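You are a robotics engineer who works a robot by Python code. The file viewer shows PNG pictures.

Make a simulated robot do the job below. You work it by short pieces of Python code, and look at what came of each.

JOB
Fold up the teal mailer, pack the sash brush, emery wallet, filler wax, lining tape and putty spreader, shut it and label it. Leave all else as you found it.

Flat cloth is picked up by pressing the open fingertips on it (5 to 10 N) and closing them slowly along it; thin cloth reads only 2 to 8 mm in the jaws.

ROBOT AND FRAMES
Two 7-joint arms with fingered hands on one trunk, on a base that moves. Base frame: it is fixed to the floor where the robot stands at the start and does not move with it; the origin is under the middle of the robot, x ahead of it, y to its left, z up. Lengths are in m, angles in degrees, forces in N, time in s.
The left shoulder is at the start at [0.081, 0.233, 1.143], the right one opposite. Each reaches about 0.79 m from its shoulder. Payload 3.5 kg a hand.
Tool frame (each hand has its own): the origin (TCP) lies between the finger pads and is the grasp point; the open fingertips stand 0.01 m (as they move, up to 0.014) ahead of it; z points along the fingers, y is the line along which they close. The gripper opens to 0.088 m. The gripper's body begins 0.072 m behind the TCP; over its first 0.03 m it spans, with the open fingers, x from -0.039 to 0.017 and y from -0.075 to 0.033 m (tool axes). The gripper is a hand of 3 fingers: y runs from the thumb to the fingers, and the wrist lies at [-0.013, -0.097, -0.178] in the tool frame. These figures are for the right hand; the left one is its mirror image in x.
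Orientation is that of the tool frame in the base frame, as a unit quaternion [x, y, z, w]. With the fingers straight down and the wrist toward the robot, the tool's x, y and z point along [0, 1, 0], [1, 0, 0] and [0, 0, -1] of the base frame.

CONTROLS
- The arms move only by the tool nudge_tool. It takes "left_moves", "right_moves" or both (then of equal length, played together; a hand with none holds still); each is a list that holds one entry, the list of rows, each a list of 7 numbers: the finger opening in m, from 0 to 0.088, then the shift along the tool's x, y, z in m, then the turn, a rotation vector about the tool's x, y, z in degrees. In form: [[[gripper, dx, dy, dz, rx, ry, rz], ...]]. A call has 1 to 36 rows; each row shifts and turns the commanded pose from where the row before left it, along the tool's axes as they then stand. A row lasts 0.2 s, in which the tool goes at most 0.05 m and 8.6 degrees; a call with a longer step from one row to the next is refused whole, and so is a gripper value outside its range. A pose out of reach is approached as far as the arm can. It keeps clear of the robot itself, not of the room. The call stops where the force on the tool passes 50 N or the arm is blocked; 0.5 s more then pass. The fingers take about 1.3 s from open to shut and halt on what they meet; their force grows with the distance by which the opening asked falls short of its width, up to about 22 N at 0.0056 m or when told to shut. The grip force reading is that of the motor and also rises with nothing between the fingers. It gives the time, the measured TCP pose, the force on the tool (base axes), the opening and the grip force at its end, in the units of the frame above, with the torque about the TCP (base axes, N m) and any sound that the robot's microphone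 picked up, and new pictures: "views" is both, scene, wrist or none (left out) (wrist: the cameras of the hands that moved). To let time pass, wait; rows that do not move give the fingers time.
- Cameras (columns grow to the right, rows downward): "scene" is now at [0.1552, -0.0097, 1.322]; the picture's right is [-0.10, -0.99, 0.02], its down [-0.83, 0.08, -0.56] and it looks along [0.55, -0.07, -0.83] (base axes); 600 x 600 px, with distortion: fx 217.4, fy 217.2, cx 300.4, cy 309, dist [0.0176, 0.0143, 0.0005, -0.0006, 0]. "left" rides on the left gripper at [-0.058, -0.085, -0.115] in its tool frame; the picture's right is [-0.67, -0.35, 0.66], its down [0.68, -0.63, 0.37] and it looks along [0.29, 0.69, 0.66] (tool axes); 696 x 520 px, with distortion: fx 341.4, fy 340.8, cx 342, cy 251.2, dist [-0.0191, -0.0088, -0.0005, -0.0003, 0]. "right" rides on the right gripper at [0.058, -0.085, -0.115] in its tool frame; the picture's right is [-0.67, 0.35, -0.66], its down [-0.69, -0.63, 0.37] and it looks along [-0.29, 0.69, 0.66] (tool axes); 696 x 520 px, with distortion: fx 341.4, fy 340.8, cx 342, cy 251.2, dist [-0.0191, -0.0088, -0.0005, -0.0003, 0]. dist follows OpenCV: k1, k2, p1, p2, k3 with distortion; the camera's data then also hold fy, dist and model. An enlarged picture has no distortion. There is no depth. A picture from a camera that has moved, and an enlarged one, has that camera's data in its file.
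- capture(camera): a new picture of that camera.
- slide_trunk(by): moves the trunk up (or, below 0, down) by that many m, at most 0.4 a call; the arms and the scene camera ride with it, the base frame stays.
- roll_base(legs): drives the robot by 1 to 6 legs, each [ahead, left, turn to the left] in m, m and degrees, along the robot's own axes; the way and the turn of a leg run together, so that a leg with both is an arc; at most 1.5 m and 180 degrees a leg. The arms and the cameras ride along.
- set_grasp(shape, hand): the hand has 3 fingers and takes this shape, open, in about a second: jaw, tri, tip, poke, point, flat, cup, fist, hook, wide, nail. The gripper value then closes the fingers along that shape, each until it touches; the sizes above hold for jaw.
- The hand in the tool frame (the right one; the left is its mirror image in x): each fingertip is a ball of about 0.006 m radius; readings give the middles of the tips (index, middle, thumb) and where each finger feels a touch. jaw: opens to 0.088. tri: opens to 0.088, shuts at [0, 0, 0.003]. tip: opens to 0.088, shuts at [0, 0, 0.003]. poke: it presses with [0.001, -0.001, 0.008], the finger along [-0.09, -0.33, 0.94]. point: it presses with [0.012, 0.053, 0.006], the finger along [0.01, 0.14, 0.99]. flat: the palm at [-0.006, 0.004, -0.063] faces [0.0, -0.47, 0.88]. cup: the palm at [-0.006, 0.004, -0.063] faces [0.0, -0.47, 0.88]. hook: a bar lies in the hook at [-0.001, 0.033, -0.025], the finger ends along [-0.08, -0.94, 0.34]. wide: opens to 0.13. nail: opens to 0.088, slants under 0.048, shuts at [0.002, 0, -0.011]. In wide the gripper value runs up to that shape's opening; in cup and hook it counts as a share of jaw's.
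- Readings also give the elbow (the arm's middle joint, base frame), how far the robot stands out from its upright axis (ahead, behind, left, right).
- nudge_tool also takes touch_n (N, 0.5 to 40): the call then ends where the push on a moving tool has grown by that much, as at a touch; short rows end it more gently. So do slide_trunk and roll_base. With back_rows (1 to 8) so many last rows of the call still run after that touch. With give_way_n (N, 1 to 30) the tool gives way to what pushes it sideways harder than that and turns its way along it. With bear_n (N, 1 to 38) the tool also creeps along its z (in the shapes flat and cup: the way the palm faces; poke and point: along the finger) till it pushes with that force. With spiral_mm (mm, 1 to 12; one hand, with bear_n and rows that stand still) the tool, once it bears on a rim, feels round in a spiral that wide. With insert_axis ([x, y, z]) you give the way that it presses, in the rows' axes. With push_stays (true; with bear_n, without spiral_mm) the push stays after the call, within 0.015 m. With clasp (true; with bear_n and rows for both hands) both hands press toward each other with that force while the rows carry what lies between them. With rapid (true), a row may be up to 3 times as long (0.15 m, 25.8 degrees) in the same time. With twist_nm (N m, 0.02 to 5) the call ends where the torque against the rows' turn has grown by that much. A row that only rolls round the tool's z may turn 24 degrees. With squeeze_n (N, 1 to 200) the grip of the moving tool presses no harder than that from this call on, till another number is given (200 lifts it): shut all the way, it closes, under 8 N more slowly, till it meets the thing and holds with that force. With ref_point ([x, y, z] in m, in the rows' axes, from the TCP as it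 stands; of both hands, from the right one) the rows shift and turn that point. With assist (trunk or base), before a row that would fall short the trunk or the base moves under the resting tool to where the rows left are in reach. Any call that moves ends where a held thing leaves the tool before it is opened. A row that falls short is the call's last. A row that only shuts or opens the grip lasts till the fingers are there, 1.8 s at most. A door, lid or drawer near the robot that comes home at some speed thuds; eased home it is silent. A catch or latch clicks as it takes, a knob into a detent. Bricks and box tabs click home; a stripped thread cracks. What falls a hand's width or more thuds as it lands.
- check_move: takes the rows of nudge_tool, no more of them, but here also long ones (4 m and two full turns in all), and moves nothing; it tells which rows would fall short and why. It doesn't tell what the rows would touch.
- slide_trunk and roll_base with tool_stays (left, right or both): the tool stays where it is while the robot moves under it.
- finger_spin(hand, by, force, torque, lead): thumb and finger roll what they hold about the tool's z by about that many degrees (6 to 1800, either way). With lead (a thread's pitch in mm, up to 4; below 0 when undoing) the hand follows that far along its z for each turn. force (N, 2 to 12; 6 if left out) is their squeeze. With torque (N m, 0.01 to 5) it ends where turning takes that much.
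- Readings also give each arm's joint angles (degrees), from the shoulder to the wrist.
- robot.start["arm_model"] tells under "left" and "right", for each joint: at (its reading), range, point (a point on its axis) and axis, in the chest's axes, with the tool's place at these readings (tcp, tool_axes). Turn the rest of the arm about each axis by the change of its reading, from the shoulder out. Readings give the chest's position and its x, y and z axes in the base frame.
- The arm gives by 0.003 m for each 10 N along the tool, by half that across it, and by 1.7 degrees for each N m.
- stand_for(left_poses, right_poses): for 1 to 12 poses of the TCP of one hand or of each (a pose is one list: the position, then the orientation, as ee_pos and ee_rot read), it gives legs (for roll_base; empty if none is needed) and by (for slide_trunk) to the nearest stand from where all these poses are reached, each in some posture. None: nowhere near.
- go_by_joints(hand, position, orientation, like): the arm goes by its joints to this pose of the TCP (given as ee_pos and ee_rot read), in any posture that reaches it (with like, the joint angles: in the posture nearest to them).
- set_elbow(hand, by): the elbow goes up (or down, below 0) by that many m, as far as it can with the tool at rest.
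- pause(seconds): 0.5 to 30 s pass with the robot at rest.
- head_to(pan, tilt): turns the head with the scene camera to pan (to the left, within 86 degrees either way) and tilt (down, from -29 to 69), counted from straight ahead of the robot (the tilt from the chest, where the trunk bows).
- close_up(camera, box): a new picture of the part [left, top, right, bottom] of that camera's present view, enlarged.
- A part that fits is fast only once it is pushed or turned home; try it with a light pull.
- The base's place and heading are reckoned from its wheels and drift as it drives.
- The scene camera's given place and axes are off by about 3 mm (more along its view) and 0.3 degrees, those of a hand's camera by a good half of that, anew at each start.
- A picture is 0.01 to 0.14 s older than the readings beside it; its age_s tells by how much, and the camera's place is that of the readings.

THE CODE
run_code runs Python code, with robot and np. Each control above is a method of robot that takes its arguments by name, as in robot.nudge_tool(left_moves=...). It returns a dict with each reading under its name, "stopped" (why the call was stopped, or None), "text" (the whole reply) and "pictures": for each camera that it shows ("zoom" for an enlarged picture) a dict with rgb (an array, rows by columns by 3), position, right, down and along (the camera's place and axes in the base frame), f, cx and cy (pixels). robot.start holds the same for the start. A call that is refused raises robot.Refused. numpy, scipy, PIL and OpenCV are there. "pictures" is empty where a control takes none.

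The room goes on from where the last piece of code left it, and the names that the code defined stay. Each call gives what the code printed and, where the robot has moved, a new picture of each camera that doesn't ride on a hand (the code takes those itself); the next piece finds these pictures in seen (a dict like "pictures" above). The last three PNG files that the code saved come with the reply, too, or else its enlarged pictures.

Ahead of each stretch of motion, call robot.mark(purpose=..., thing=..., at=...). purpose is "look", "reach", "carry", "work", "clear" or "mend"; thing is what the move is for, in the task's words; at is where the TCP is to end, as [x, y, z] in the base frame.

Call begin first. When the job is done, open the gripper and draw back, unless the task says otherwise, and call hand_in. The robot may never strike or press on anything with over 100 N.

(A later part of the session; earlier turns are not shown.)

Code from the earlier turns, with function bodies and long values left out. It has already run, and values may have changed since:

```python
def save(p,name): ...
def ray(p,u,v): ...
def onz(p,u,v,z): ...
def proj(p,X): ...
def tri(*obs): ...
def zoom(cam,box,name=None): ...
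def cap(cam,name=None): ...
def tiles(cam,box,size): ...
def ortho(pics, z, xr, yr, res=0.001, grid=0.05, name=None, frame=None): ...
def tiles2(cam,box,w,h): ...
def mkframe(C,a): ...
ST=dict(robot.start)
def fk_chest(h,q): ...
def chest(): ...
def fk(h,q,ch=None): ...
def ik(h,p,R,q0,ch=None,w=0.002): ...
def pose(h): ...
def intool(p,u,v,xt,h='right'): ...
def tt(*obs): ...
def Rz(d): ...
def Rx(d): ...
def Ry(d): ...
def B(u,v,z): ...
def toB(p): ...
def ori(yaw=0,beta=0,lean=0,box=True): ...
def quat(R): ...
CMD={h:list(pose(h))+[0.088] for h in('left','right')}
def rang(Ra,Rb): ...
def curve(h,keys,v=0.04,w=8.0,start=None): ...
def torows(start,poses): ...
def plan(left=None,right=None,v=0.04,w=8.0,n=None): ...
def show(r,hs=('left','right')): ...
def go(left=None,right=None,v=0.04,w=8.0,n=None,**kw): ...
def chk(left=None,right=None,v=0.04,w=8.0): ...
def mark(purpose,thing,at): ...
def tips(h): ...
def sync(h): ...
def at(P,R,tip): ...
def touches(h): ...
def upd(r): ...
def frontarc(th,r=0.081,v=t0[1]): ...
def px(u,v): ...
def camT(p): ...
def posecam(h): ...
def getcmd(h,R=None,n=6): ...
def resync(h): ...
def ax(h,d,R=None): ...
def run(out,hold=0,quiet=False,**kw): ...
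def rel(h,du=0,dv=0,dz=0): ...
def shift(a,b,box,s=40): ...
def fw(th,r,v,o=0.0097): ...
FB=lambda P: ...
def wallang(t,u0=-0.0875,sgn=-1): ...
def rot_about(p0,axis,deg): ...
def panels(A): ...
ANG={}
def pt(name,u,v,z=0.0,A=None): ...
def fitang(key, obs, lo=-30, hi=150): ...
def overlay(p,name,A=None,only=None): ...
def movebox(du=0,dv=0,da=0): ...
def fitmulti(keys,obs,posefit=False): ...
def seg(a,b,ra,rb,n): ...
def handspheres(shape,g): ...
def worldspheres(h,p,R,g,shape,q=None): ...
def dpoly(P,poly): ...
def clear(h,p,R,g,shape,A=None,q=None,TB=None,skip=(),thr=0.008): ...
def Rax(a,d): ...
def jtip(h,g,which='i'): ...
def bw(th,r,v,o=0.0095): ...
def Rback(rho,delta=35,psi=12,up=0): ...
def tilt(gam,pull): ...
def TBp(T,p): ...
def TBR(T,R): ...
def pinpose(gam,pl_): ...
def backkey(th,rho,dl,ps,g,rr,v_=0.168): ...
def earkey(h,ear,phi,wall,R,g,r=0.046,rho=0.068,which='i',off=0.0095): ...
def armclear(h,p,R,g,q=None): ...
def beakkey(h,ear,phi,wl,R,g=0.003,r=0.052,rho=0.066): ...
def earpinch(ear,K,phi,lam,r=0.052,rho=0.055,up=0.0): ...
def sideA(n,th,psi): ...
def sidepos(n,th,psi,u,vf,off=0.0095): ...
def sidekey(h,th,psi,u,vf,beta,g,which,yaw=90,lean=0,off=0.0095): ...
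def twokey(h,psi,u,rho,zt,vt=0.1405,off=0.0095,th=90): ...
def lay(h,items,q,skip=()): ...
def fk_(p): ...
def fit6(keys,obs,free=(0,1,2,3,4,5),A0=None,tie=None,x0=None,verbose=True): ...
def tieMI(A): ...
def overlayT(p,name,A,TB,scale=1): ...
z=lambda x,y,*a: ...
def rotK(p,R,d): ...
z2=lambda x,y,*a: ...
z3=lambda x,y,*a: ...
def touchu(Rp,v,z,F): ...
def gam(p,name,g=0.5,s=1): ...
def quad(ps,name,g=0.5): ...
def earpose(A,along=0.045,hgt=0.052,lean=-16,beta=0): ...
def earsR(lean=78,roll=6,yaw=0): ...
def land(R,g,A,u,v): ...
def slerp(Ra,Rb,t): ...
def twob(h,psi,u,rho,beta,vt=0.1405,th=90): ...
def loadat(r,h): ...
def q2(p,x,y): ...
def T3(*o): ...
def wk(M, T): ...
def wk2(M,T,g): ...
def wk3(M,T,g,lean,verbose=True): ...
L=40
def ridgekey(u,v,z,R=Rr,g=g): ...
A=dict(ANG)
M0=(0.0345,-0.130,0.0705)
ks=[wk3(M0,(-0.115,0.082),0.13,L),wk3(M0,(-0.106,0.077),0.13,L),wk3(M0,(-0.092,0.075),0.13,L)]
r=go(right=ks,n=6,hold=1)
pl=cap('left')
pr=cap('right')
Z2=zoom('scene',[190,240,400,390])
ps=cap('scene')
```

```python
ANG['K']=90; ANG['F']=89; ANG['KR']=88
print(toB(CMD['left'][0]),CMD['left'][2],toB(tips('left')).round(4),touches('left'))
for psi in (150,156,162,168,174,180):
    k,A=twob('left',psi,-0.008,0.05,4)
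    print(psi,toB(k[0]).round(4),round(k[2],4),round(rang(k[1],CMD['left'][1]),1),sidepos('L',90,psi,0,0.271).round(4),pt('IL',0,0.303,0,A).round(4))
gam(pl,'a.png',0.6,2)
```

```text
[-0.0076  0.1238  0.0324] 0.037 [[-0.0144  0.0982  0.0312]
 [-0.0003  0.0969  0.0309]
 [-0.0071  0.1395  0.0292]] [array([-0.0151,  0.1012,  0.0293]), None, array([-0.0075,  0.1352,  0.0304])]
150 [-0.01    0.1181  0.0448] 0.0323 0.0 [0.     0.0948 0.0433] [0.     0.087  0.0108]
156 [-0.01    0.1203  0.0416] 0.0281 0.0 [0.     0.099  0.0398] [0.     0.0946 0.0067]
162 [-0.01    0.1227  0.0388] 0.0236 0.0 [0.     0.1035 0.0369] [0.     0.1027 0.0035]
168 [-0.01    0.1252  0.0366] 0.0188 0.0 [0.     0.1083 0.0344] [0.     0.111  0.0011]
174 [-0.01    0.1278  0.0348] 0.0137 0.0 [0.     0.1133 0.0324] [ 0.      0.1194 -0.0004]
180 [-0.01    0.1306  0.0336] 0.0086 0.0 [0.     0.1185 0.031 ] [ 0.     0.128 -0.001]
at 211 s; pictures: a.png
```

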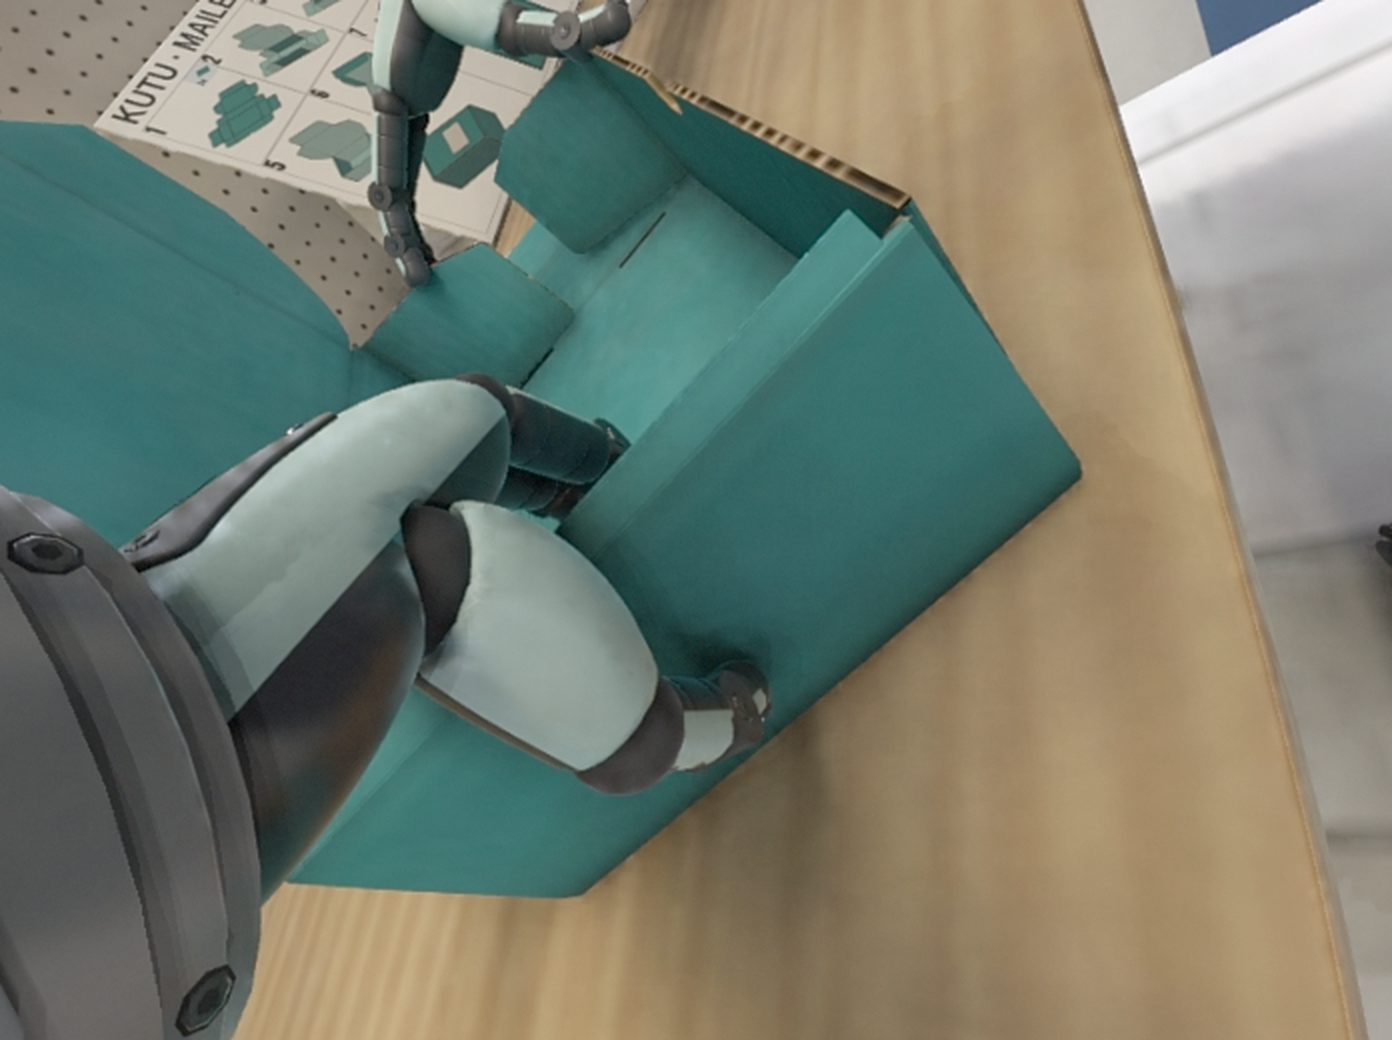

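```python
ks=[]
for psi,beta,dg in ((156,2,0.003),(163,0,0.005),(170,-2,0.006),(178,-4,0.007)):
    k,A=twob('left',psi,-0.006,0.060,beta)
    ks.append((k[0],k[1],max(k[2]-dg,0.002))); print(psi,toB(k[0]).round(4),ks[-1][2],clear('left',*k,'jaw',A=A,thr=0.002))
mark('work','mailer: press the left inner wall out against the ears',ks[-1][0])
r=go(left=ks,n=8,hold=2)
print(toB(tips('left')).round(4),touches('left'),touches('right')); loadat(r,'right'); loadat(r,'left')
pl=cap('left'); pr=cap('right'); Z2=zoom('scene',[190,240,400,390]); ps=cap('scene')
quad([pl,pr,Z2,ps],'q.png',0.6)
```

```text
156 [-0.008   0.118   0.0331] 0.029109231761760775 [(-0.7, 'ttip', 'OL'), (-0.3, 'itip', 'IL'), (0.3, 'mtip', 'IL'), (1.8, 'ttip', 'FL')]
163 [-0.008   0.1213  0.0301] 0.020626835511240078 [(-0.6, 'ttip', 'OL'), (-0.3, 'itip', 'IL'), (0.3, 'mtip', 'IL'), (1.9, 'ttip', 'FL')]
170 [-0.008   0.1248  0.0278] 0.012794193622859064 [(-0.5, 'ttip', 'OL'), (-0.4, 'itip', 'IL'), (0.4, 'mtip', 'IL')]
178 [-0.008   0.129   0.0258] 0.0036470034760847448 [(-0.4, 'itip', 'IL'), (-0.3, 'ttip', 'OL'), (0.4, 'mtip', 'IL')]
  left err mm [-0.2 -1.   3.1] cmd-target [ 0.3  0.4 -0.3] deg 0.53
t 213.3 stopped: None
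  left pos [0.5459, 0.1057, 0.8319] box [-0.0082  0.1279  0.0289] F [ 3.2 -1.5  8.2] gap 0.0141 gf 22.0 q [56.2, 60.9, -60.7, 125.7, 77.3, -64.8, 33.4] elb [0.4098, 0.4533, 1.0382]
  > left_mean force: [3.31, 0.43, 7.17]
  > left_touch: [[-0.0045, 0.009, 0.0032], [0.0092, 0.0094, 0.001], [0.0014, 0.0001, -0.0002]]
  > right_mean force: [0.17, -1.96, 9.81]
  > right_touch: [[0.0011, 0.0751, -0.01], -, [-0.0018, -0.0562, -0.017]]
  > left joints allow a turn about the tool's z of: [270.0, -80.0]
[[-0.0129  0.1162  0.0269]
 [ 0.0002  0.1143  0.0277]
 [-0.007   0.1318  0.0296]] [array([-0.0128,  0.1192,  0.0251]), array([0.0009, 0.1186, 0.0273]), array([-0.0068,  0.1278,  0.0291])] [array([ 0.0403, -0.128 ,  0.0732]), None, array([-0.0883, -0.101 ,  0.0791])]
F [ 0.4 -1.3  9.9] T [-0.04  0.23  0.05] line through [-0.055 -0.108  0.067]
F [ 3.2 -1.5  8.2] T [-0.07 -0.01  0.04] line through [-0.008  0.119  0.027]
at 213 s; pictures: scene, q.png
```

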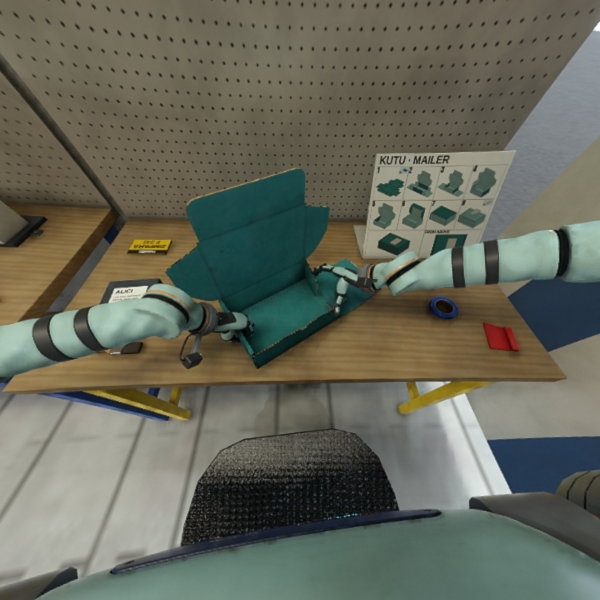

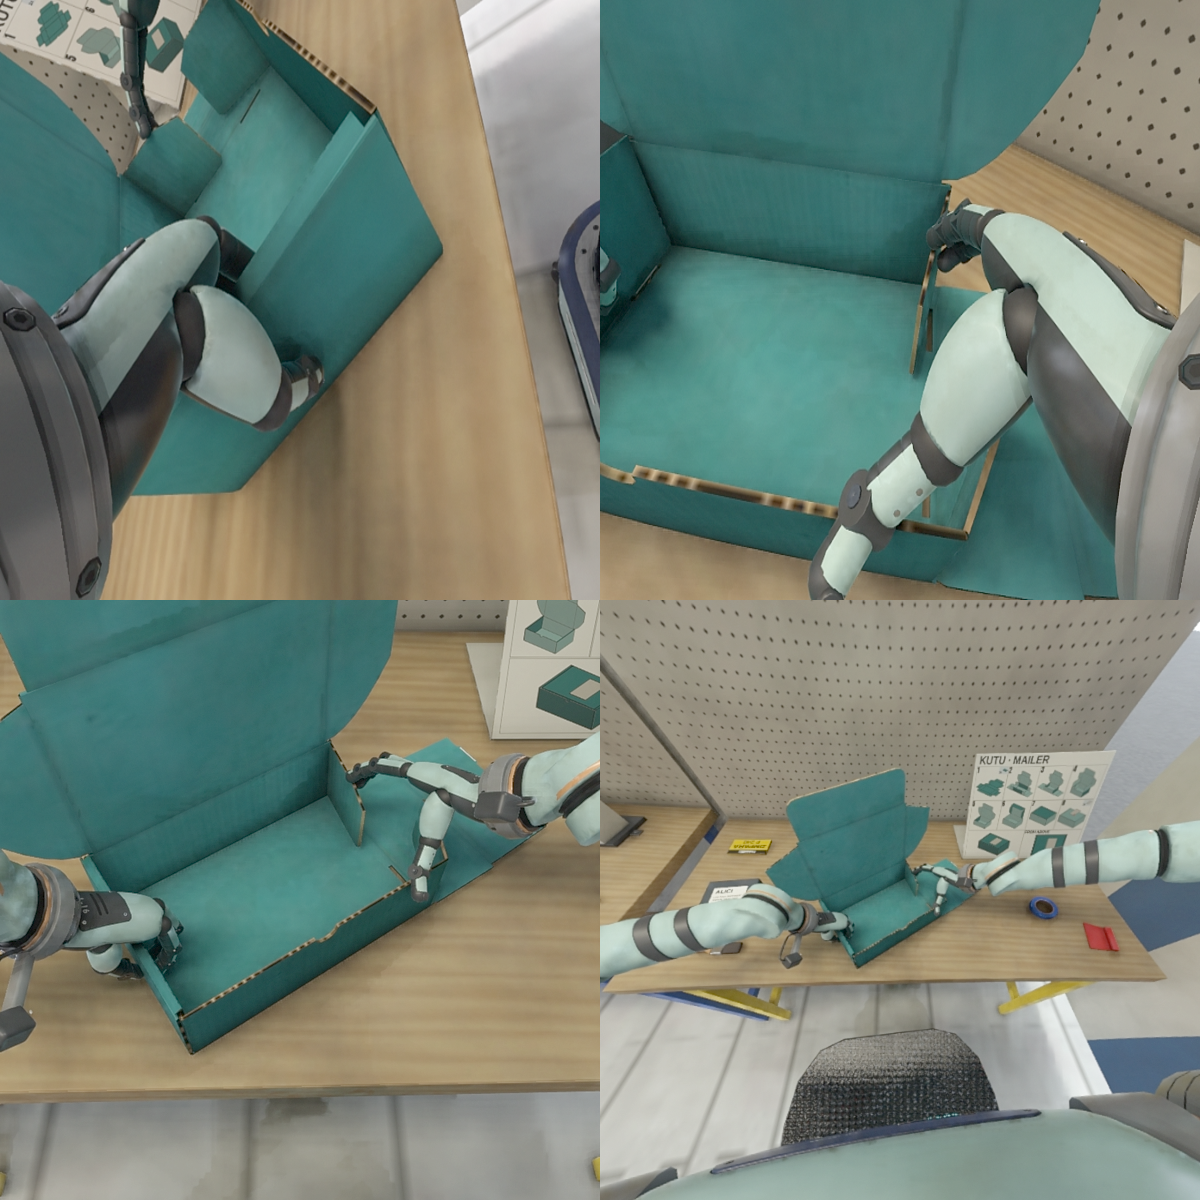

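```python
print(r['text'])
za=zoom('right',[0,100,200,400]); zb=zoom('left',[330,40,530,240]); zc=zoom('scene',[215,295,295,375])
quad([za,zb,zc,Z2],'q.png',0.45)
```

```text
time: 213.3
left_ee_pos: [0.5459, 0.1057, 0.8319]
left_ee_rot: [0.968, 0.249, -0.007, -0.03]
left_wrist_force: [3.5, 0.2, 8.2]
left_mean force: [3.31, 0.43, 7.17]
left_wrist_torque: [-0.06, -0.04, 0.04]
left_finger_gap: 0.0141
left_grasp_force: 22.0
left_shape: jaw
left_fingertips: [[-0.0046, 0.0118, 0.0013], [0.0085, 0.0136, 0.0004], [0.0012, -0.0039, -0.0005]]
left_touch: [[-0.0045, 0.009, 0.0032], [0.0092, 0.0094, 0.001], [0.0014, 0.0001, -0.0002]]
left_joint angles: [56.2, 60.9, -60.7, 125.7, 77.3, -64.8, 33.4]
left_elbow: [0.4098, 0.4533, 1.0382]
right_ee_pos: [0.6384, -0.1075, 0.8692]
right_ee_rot: [0.579, 0.74, 0.203, -0.275]
right_wrist_force: [1.0, -0.9, 9.9]
right_mean force: [0.17, -1.96, 9.81]
right_wrist_torque: [-0.15, 0.18, 0.05]
right_finger_gap: 0.1296
right_grasp_force: 0.1
right_shape: wide
right_fingertips: [[0.0051, 0.0713, -0.0127], [-0.0095, 0.0712, -0.0108], [0.0001, -0.0702, -0.0138]]
right_touch: [[0.0011, 0.0751, -0.01], -, [-0.0018, -0.0562, -0.017]]
right_joint angles: [90.7, 69.0, -105.6, 111.9, 38.7, -8.6, 109.4]
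right_elbow: [0.4388, -0.4459, 1.1623]
left joints allow a turn about the tool's z of: [270.0, -80.0]
trunk travel left (down, up): [-0.205, 0.249]
robot x, y, heading: [0.1436, -0.0002, -0.3]
stands out: [0.582, 0.246, 0.518, 0.523]
chest position: [0.1638, -0.0004, 1.1281]
chest axes: [[0.9861, -0.0011, -0.1659], [0.0012, 1.0, 0.0003], [0.1659, -0.0005, 0.9861]]
head pan, tilt: [-5.9, 46.7]
at 213 s; pictures: q.png
```

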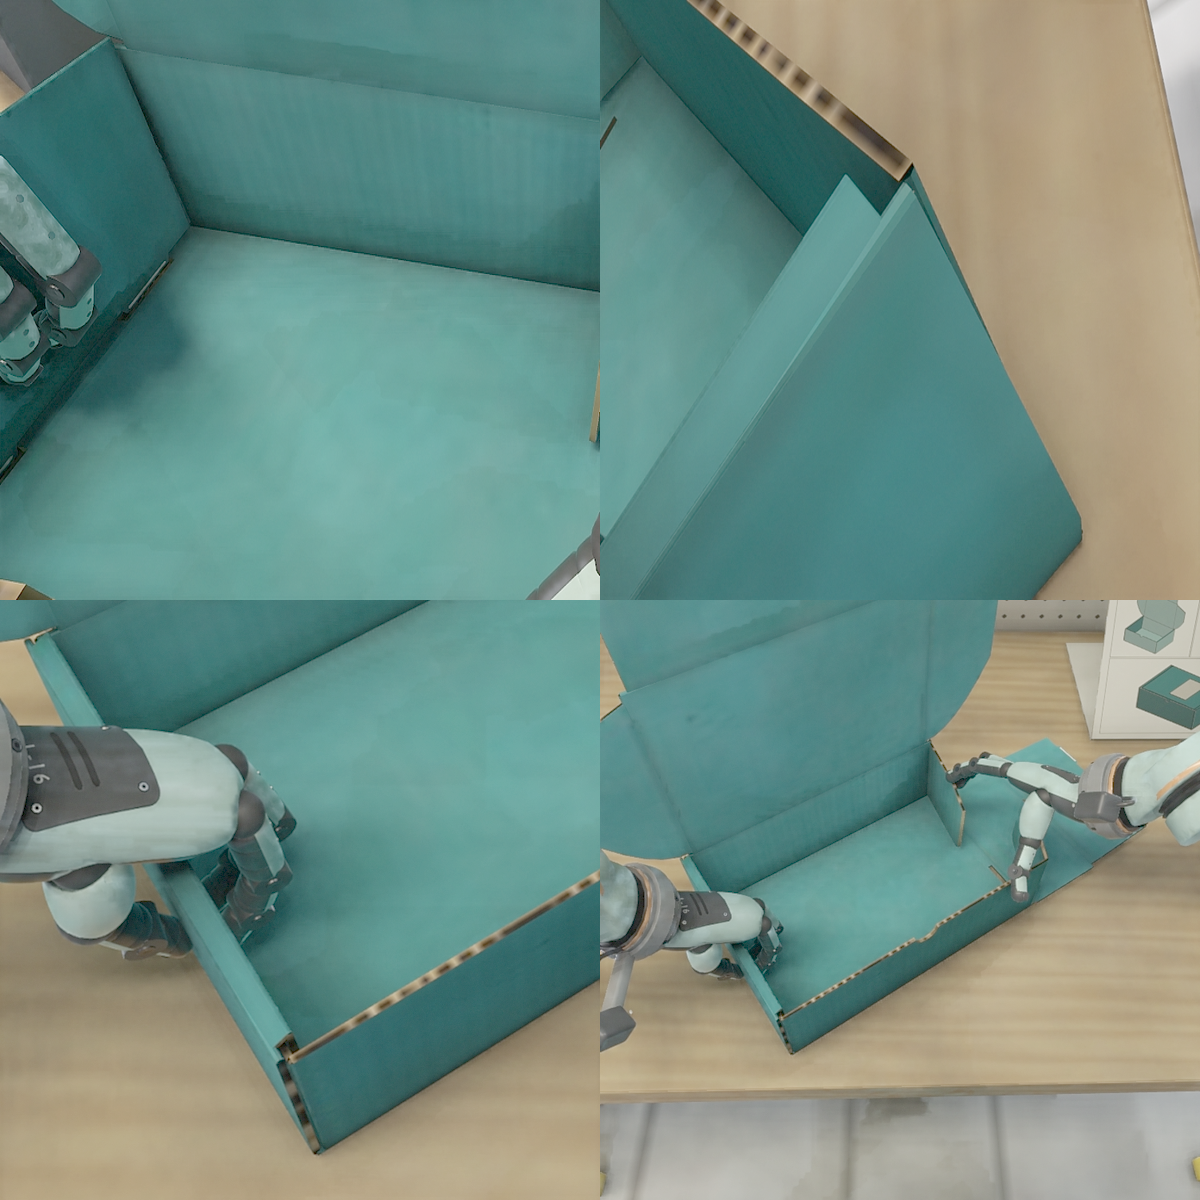

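```python
p,R,g=CMD['left']; Tt=np.array(ST['left_fingertips'][2]); Pth=p+R@Tt
R2=ori(-90,-12)
k=(Pth-R2@Tt+[0,0,-0.006],R2,g)
print(toB(k[0]).round(4)); chk(left=[k])
mark('work','mailer: press the left inner wall down into its slots',k[0])
r=go(left=[k],n=6,hold=2)
print(toB(tips('left')).round(4),touches('left'),touches('right')); loadat(r,'right'); loadat(r,'left')
Z2=zoom('scene',[190,240,400,390])
za=zoom('right',[0,100,200,400]); zb=zoom('left',[330,40,530,240]); zc=zoom('scene',[215,295,295,375])
quad([za,zb,zc,Z2],'q.png',0.45)
```

```text
[-0.008   0.1291  0.0192]
1 rows: every row is in reach
left fingertips at the last pose, as now bent (base frame): [[0.547, 0.095, 0.818], [0.56, 0.101, 0.819], [0.545, 0.111, 0.823]]
  left err mm [-0.  -3.9  6.7] cmd-target [0.2 0.1 0.2] deg 0.55
t 215.1 stopped: None
  left pos [0.5474, 0.1034, 0.8289] box [-0.008   0.1252  0.0259] F [ 2.7 -2.2 16.8] gap 0.0138 gf 21.7 q [62.7, 57.2, -64.8, 122.5, 83.7, -74.2, 38.4] elb [0.4362, 0.4329, 1.0469]
  > left_mean force: [3.28, -1.25, 17.39]
  > left_touch: [[-0.0039, 0.0084, 0.0016], [0.0092, 0.0089, 0.0037], [0.0013, -0.0013, -0.0001]]
  > right_mean force: [0.7, -1.78, 10.21]
  > right_touch: [[0.0024, 0.075, -0.0084], -, [-0.004, -0.0542, -0.0181]]
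  > left joints allow a turn about the tool's z of: [130.0, -80.0]
[[-0.0115  0.1147  0.0216]
 [ 0.0014  0.1142  0.0238]
 [-0.0071  0.1316  0.0261]] [array([-0.0119,  0.1173,  0.0227]), array([0.0012, 0.1172, 0.0205]), array([-0.0067,  0.1264,  0.0263])] [array([ 0.0402, -0.1262,  0.0734]), None, array([-0.0875, -0.1038,  0.0785])]
F [-0.2 -1.2 10. ] T [-0.06  0.18  0.07] line through [-0.05  -0.109  0.065]
F [ 2.7 -2.2 16.8] T [-0.11 -0.04 -0.01] line through [-0.006  0.119  0.025]
at 215 s; pictures: scene, q.png
```

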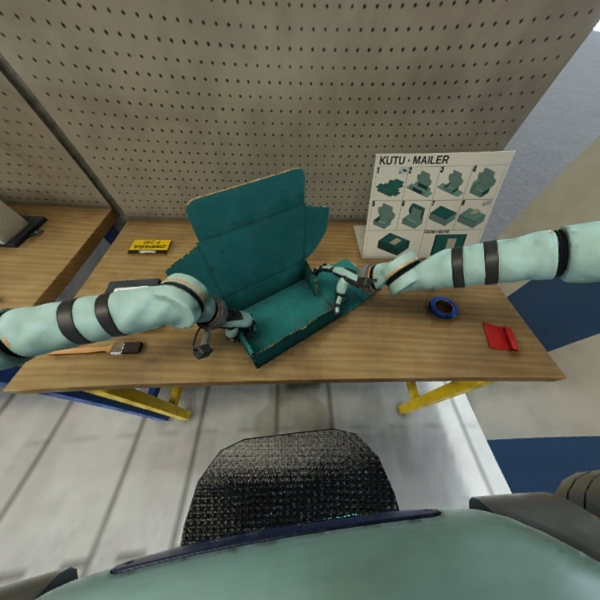

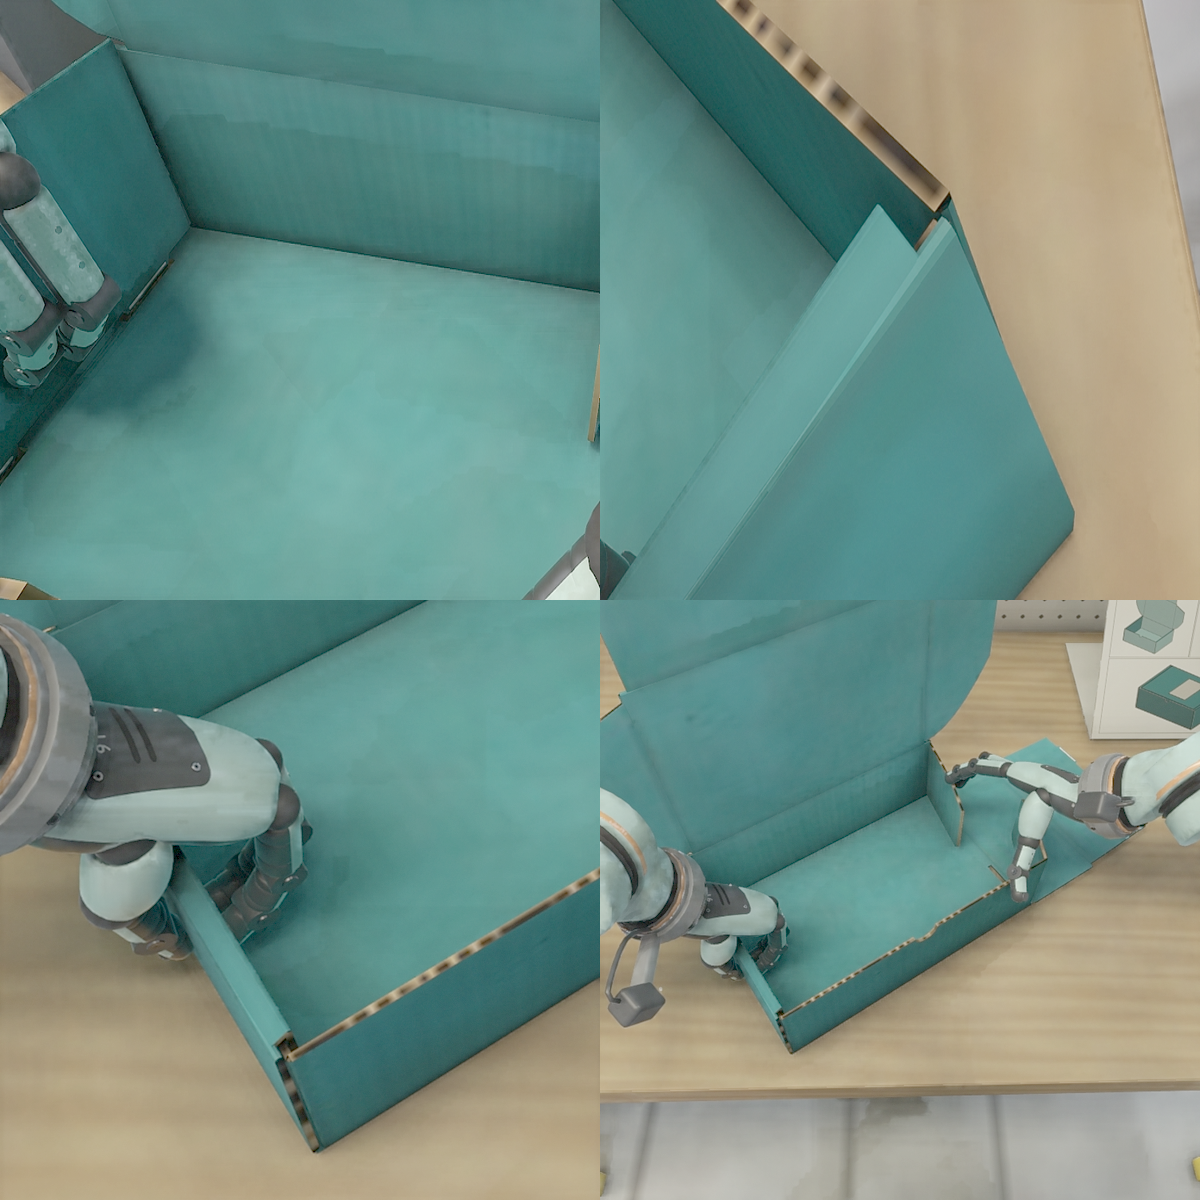

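```python
za=zoom('right',[20,160,90,230]); zb=zoom('right',[0,225,60,285]); zc=zoom('scene',[240,342,268,370]); zd=zoom('right',[10,90,70,150])
quad([za,zb,zc,zd],'q.png',0.4)
print(za['rgb'].shape)
```

```text
(517, 696, 3)
at 215 s; pictures: q.png
```

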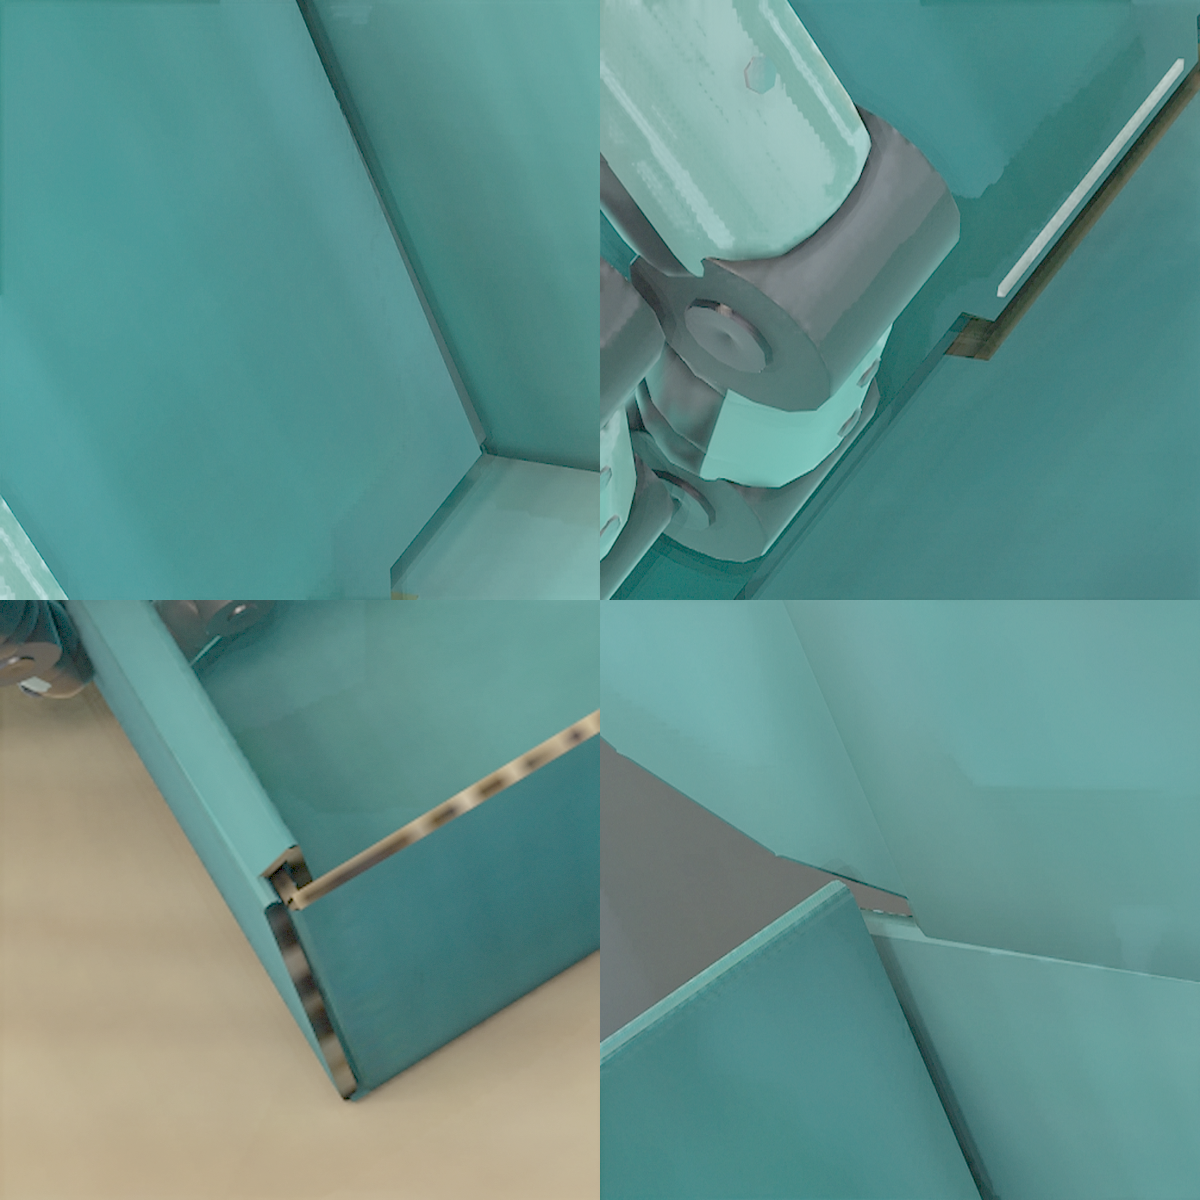

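```python
S=handspheres('jaw',0.006)
for k,v in S.items(): print(k,[(np.round(c,3).tolist(),round(r,4)) for c,r in v][::max(1,len(v)//4)])
p,R=pose('left')
for z in (0.085,): print('rim in tool',((B(-0.008,0.122,z)-p)@R).round(4))
za=zoom('scene',[222,305,262,345]); zb=zoom('left',[170,170,370,370])
quad([za,zb],'q.png',0.5)
```

```text
itip [([0.005, 0.01, 0.003], 0.0065)]
imid [([0.005, 0.018, -0.008], np.float64(0.0075)), ([0.005, 0.021, -0.017], np.float64(0.0078)), ([0.005, 0.025, -0.026], np.float64(0.008))]
iprox [([0.005, 0.025, -0.036], np.float64(0.0082)), ([0.005, 0.025, -0.045], np.float64(0.0085)), ([0.005, 0.026, -0.055], np.float64(0.0087)), ([0.005, 0.026, -0.065], np.float64(0.009))]
mtip [([-0.009, 0.011, 0.004], 0.0065)]
mmid [([-0.01, 0.019, -0.008], np.float64(0.0075)), ([-0.01, 0.023, -0.017], np.float64(0.0078)), ([-0.011, 0.028, -0.027], np.float64(0.008))]
mprox [([-0.011, 0.028, -0.037], np.float64(0.0082)), ([-0.012, 0.027, -0.047], np.float64(0.0085)), ([-0.012, 0.027, -0.057], np.float64(0.0087)), ([-0.012, 0.027, -0.067], np.float64(0.009))]
ttip [([0.0, -0.009, 0.002], 0.0067)]
tmid [([0.0, -0.019, -0.014], np.float64(0.008)), ([0.0, -0.023, -0.027], np.float64(0.0088)), ([0.0, -0.027, -0.04], np.float64(0.0095))]
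tprox [([0.001, -0.026, -0.049], np.float64(0.0106)), ([0.002, -0.025, -0.058], np.float64(0.0118)), ([0.002, -0.025, -0.067], np.float64(0.0129)), ([0.003, -0.024, -0.076], np.float64(0.014))]
palm [([0.002, 0.02, -0.073], np.float64(0.014)), ([0.0, -0.005, -0.086], np.float64(0.017)), ([-0.002, -0.03, -0.1], np.float64(0.02)), ([-0.014, 0.008, -0.081], np.float64(0.0148)), ([-0.018, -0.018, -0.094], np.float64(0.0183))]
flange [([0.014, -0.05, -0.116], 0.014), ([-0.005, -0.029, -0.131], 0.014), ([-0.035, -0.037, -0.126], 0.014), ([-0.035, -0.063, -0.106], 0.014), ([-0.005, -0.071, -0.101], 0.014)]
wrist [([-0.013, -0.072, -0.145], 0.04), ([-0.013, -0.097, -0.178], 0.054)]
cam [([0.062, -0.097, -0.124], 0.021), ([0.02, -0.07, -0.115], np.float64(0.009)), ([0.035, -0.08, -0.118], np.float64(0.009)), ([0.05, -0.09, -0.122], np.float64(0.009))]
rim in tool [ 0.0002 -0.0086 -0.0586]
at 215 s; pictures: q.png
```

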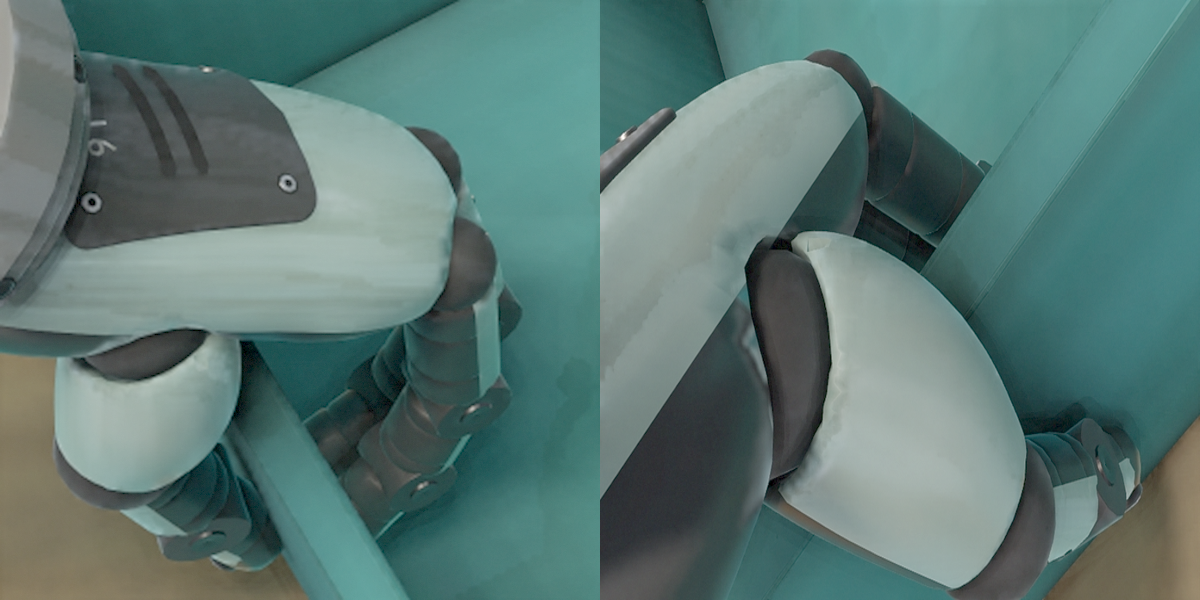

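```python
g=CMD['left'][2]
ks=[(B(-0.008,0.1268,0.018),ori(-90,2),g),(B(-0.008,0.1255,0.0145),ori(-90,8),g),(B(-0.008,0.125,0.009),ori(-90,9),g)]
mark('work','mailer: press the left inner wall down into its slots',B(-0.008,0.126,0.02))
r=go(left=ks,n=8,hold=2)
print(toB(tips('left')).round(4),touches('left'),touches('right')); loadat(r,'right'); loadat(r,'left')
Z2=zoom('scene',[190,240,400,390])
za=zoom('right',[0,200,100,300]); zb=zoom('left',[330,40,530,240]); zc=zoom('scene',[215,295,295,375])
quad([za,zb,zc,Z2],'q.png',0.45)
```

```text
left err mm [-0.4  1.5 10.4] cmd-target [0.3 0.1 0. ] deg 0.38
t 217.6 stopped: None
  left pos [0.5464, 0.1044, 0.8224] box [-0.0084  0.1265  0.0194] F [-0.   8.1 26.7] gap 0.0145 gf 21.9 q [44.9, 63.3, -55.9, 126.6, 65.8, -47.7, 24.8] elb [0.3696, 0.477, 1.0157]
  > left_mean force: [-2.84, 7.16, 25.47]
  > left_touch: [[-0.0044, 0.0083, 0.0007], [0.009, 0.0075, -0.0001], [0.0012, -0.001, 0.0005]]
  > right_mean force: [1.0, -2.37, 7.96]
  > right_touch: [[0.0009, 0.0752, -0.0099], -, [-0.0049, -0.0553, -0.0188]]
  > left joints allow a turn about the tool's z of: [260.0, -110.0]
[[-0.0119  0.1153  0.0191]
 [ 0.0005  0.1146  0.0208]
 [-0.0075  0.1303  0.0182]] [array([-0.0128,  0.1182,  0.02  ]), array([0.0006, 0.1192, 0.0207]), array([-0.0072,  0.1275,  0.0188])] [array([ 0.039 , -0.1269,  0.0744]), None, array([-0.0897, -0.103 ,  0.0794])]
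F [-0.8 -3.   7.6] T [-0.    0.16  0.1 ] line through [-0.055 -0.101  0.065]
F [-0.   8.1 26.7] T [0.09 0.04 0.07] line through [-0.009  0.13   0.018]
at 218 s; pictures: scene, q.png
```

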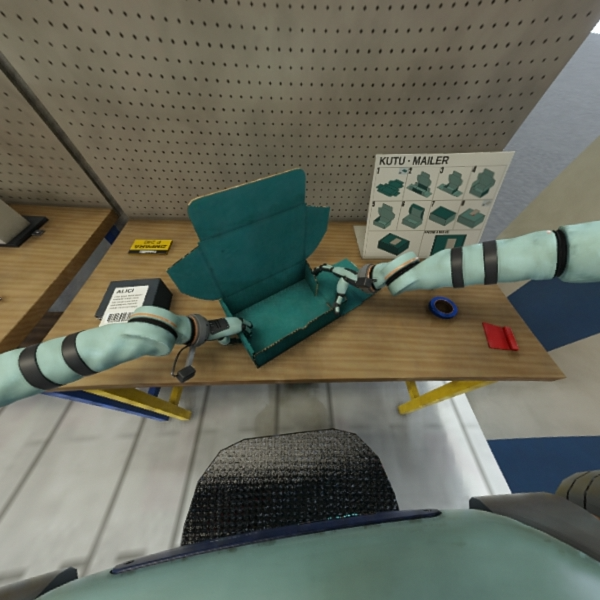

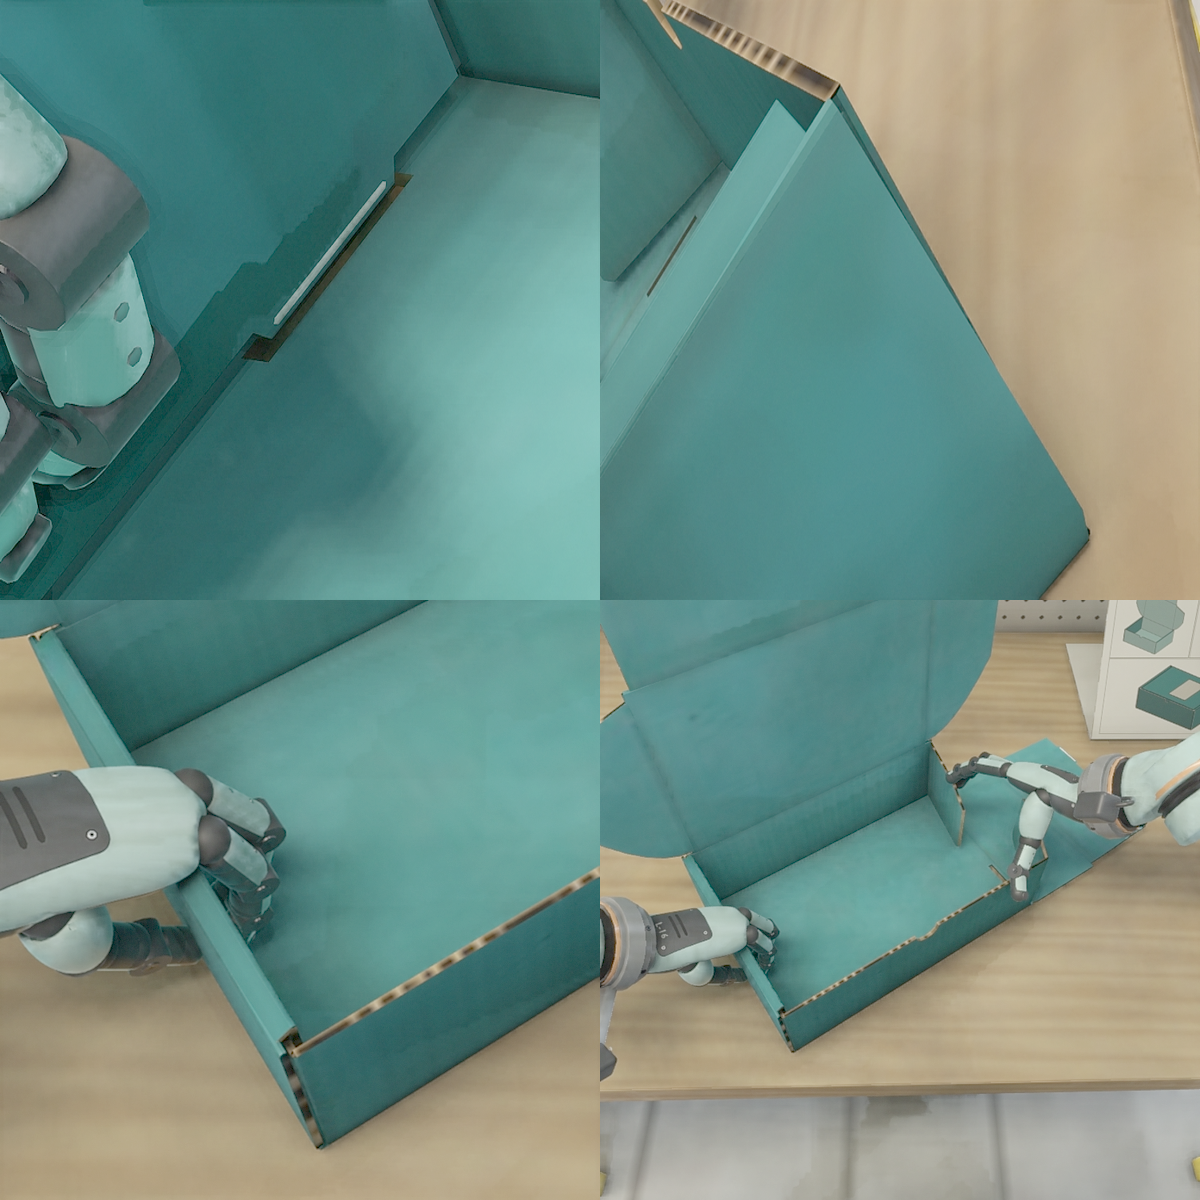

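```python
za=zoom('scene',[222,310,256,344]); zb=zoom('left',[170,150,370,350]); pl=cap('left'); pr=cap('right')
quad([za,zb,pl,pr],'q.png',0.45)
print(robot.start['text'][:3000] if 'text' in robot.start else '')
```

```text
time: 0.0
left_ee_pos: [0.5604, 0.0316, 1.0288]
left_ee_rot: [0.707, 0.708, 0.0, -0.001]
left_wrist_force: [0.1, 0.1, -0.4]
left_wrist_torque: [0.05, 0.03, 0.02]
left_finger_gap: 0.0877
left_grasp_force: 0.0
left_shape: jaw
left_fingertips: [[-0.0049, 0.049, 0.0018], [0.009, 0.0504, 0.0033], [-0.0001, -0.0498, 0.0013]]
left_joint angles: [101.1, 43.1, -71.0, 98.3, 94.6, -102.0, 109.7]
left_elbow: [0.368, 0.3157, 1.1918]
right_ee_pos: [0.3724, -0.3159, 0.8974]
right_ee_rot: [0.706, 0.708, -0.001, -0.002]
right_wrist_force: [0.4, -0.3, 0.4]
right_wrist_torque: [0.0, -0.01, 0.02]
right_finger_gap: 0.0875
right_grasp_force: 0.1
right_shape: jaw
right_fingertips: [[0.0047, 0.0488, 0.0022], [-0.0095, 0.0498, 0.0026], [0.0003, -0.0497, 0.0009]]
right_joint angles: [-0.4, 82.8, 0.5, 144.2, 70.8, -82.0, 82.5]
right_elbow: [0.0791, -0.5379, 1.0839]
trunk travel left (down, up): [-0.207, 0.247]
robot x, y, heading: [-0.0001, 0.0032, -0.2]
stands out: [0.624, 0.23, 0.371, 0.61]
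chest position: [0.022, -0.0006, 1.1293]
chest axes: [[0.9864, 0.0002, -0.1646], [0.0, 1.0, 0.0012], [0.1646, -0.0011, 0.9864]]
head pan, tilt: [-5.9, 46.7]
at 218 s; pictures: q.png
```

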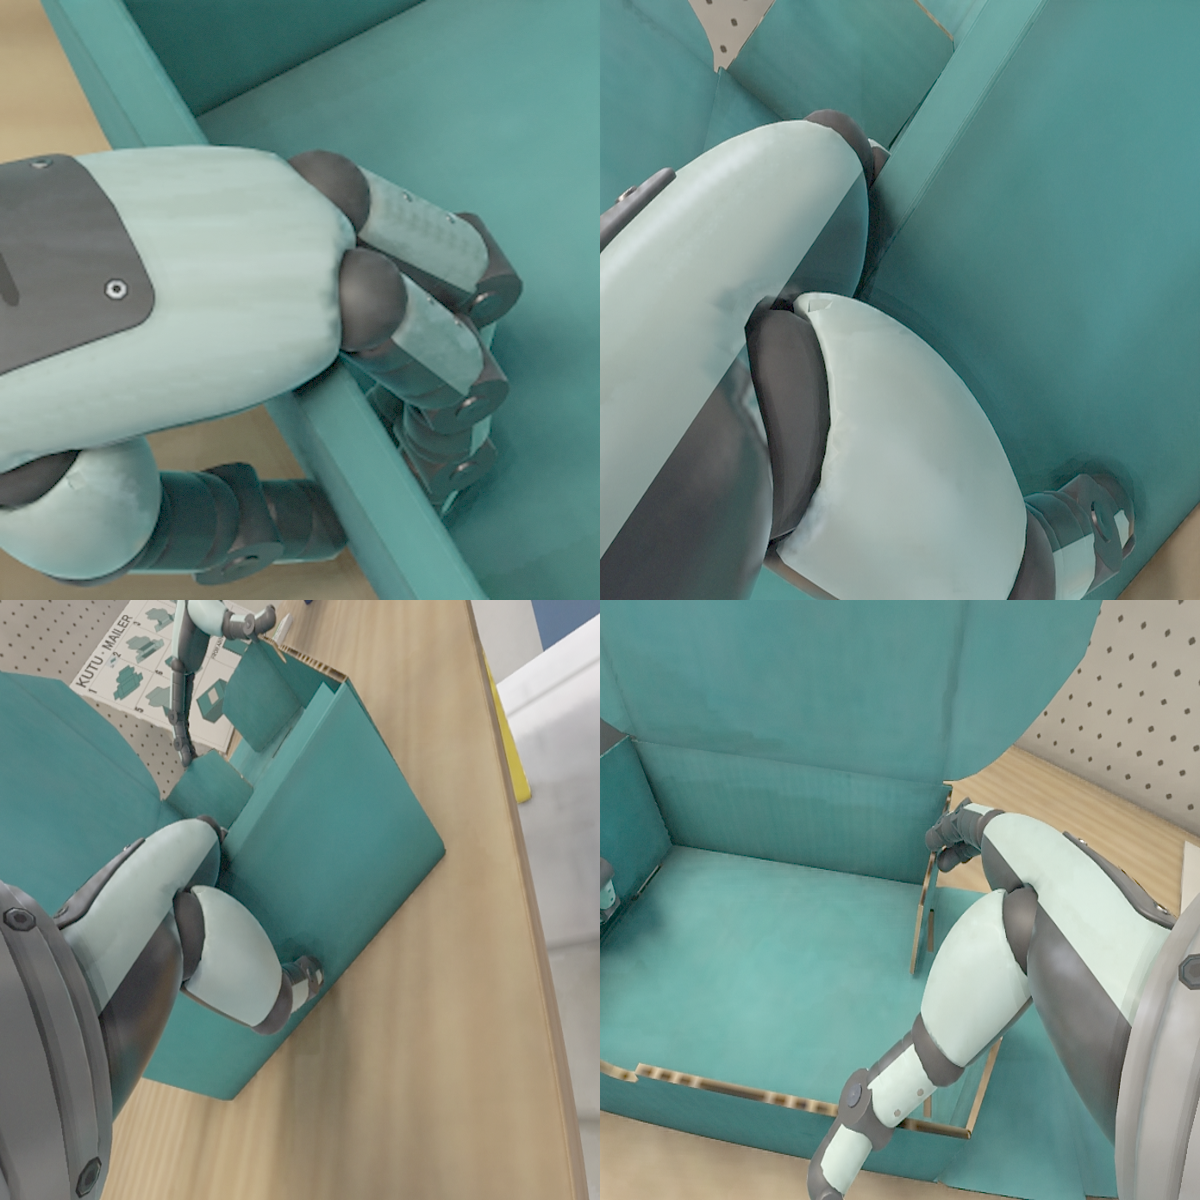

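```python
k=(B(-0.008,0.1262,0.0045),ori(-90,9),g)
r=go(left=[k],n=4,hold=3,squeeze_n=9)
print(toB(tips('left')).round(4),touches('left'),touches('right')); loadat(r,'right'); loadat(r,'left')
Z2=zoom('scene',[190,240,400,390])
za=zoom('right',[0,200,100,300]); zb=zoom('left',[330,40,530,240]); zc=zoom('scene',[215,295,295,375])
quad([za,zb,zc,Z2],'q.png',0.45)
```

```text
left err mm [-0.6  0.2 11.6] cmd-target [0.3 0.  0.1] deg 0.35
t 219.5 stopped: None
  left pos [0.5463, 0.1042, 0.8191] box [-0.0086  0.1264  0.0161] F [ 2.2  1.4 30.4] gap 0.0144 gf 8.9 q [44.4, 63.1, -56.0, 126.2, 65.3, -46.9, 24.3] elb [0.3732, 0.4744, 1.0121]
  > left_mean force: [1.76, 3.68, 30.1]
  > left_touch: [[-0.0055, 0.0071, 0.0012], -, [0.0008, -0.0021, 0.0022]]
  > right_mean force: [0.17, -1.67, 7.35]
  > right_touch: [[0.0004, 0.075, -0.0087], -, [-0.0044, -0.0554, -0.0179]]
  > left joints allow a turn about the tool's z of: [260.0, -110.0]
  > heard: click, click
[[-0.014   0.1152  0.0152]
 [ 0.0013  0.1135  0.0163]
 [-0.0069  0.1333  0.0139]] [array([-0.0141,  0.1192,  0.0161]), None, array([-0.0078,  0.1281,  0.0136])] [array([ 0.0385, -0.1264,  0.0733]), None, array([-0.0899, -0.1022,  0.079 ])]
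F [-0.7 -1.7  6.7] T [-0.03  0.11  0.05] line through [-0.05  -0.106  0.065]
F [ 2.2  1.4 30.4] T [0.13 0.17 0.03] line through [-0.014  0.131  0.016]
at 219 s; pictures: scene, q.png
```

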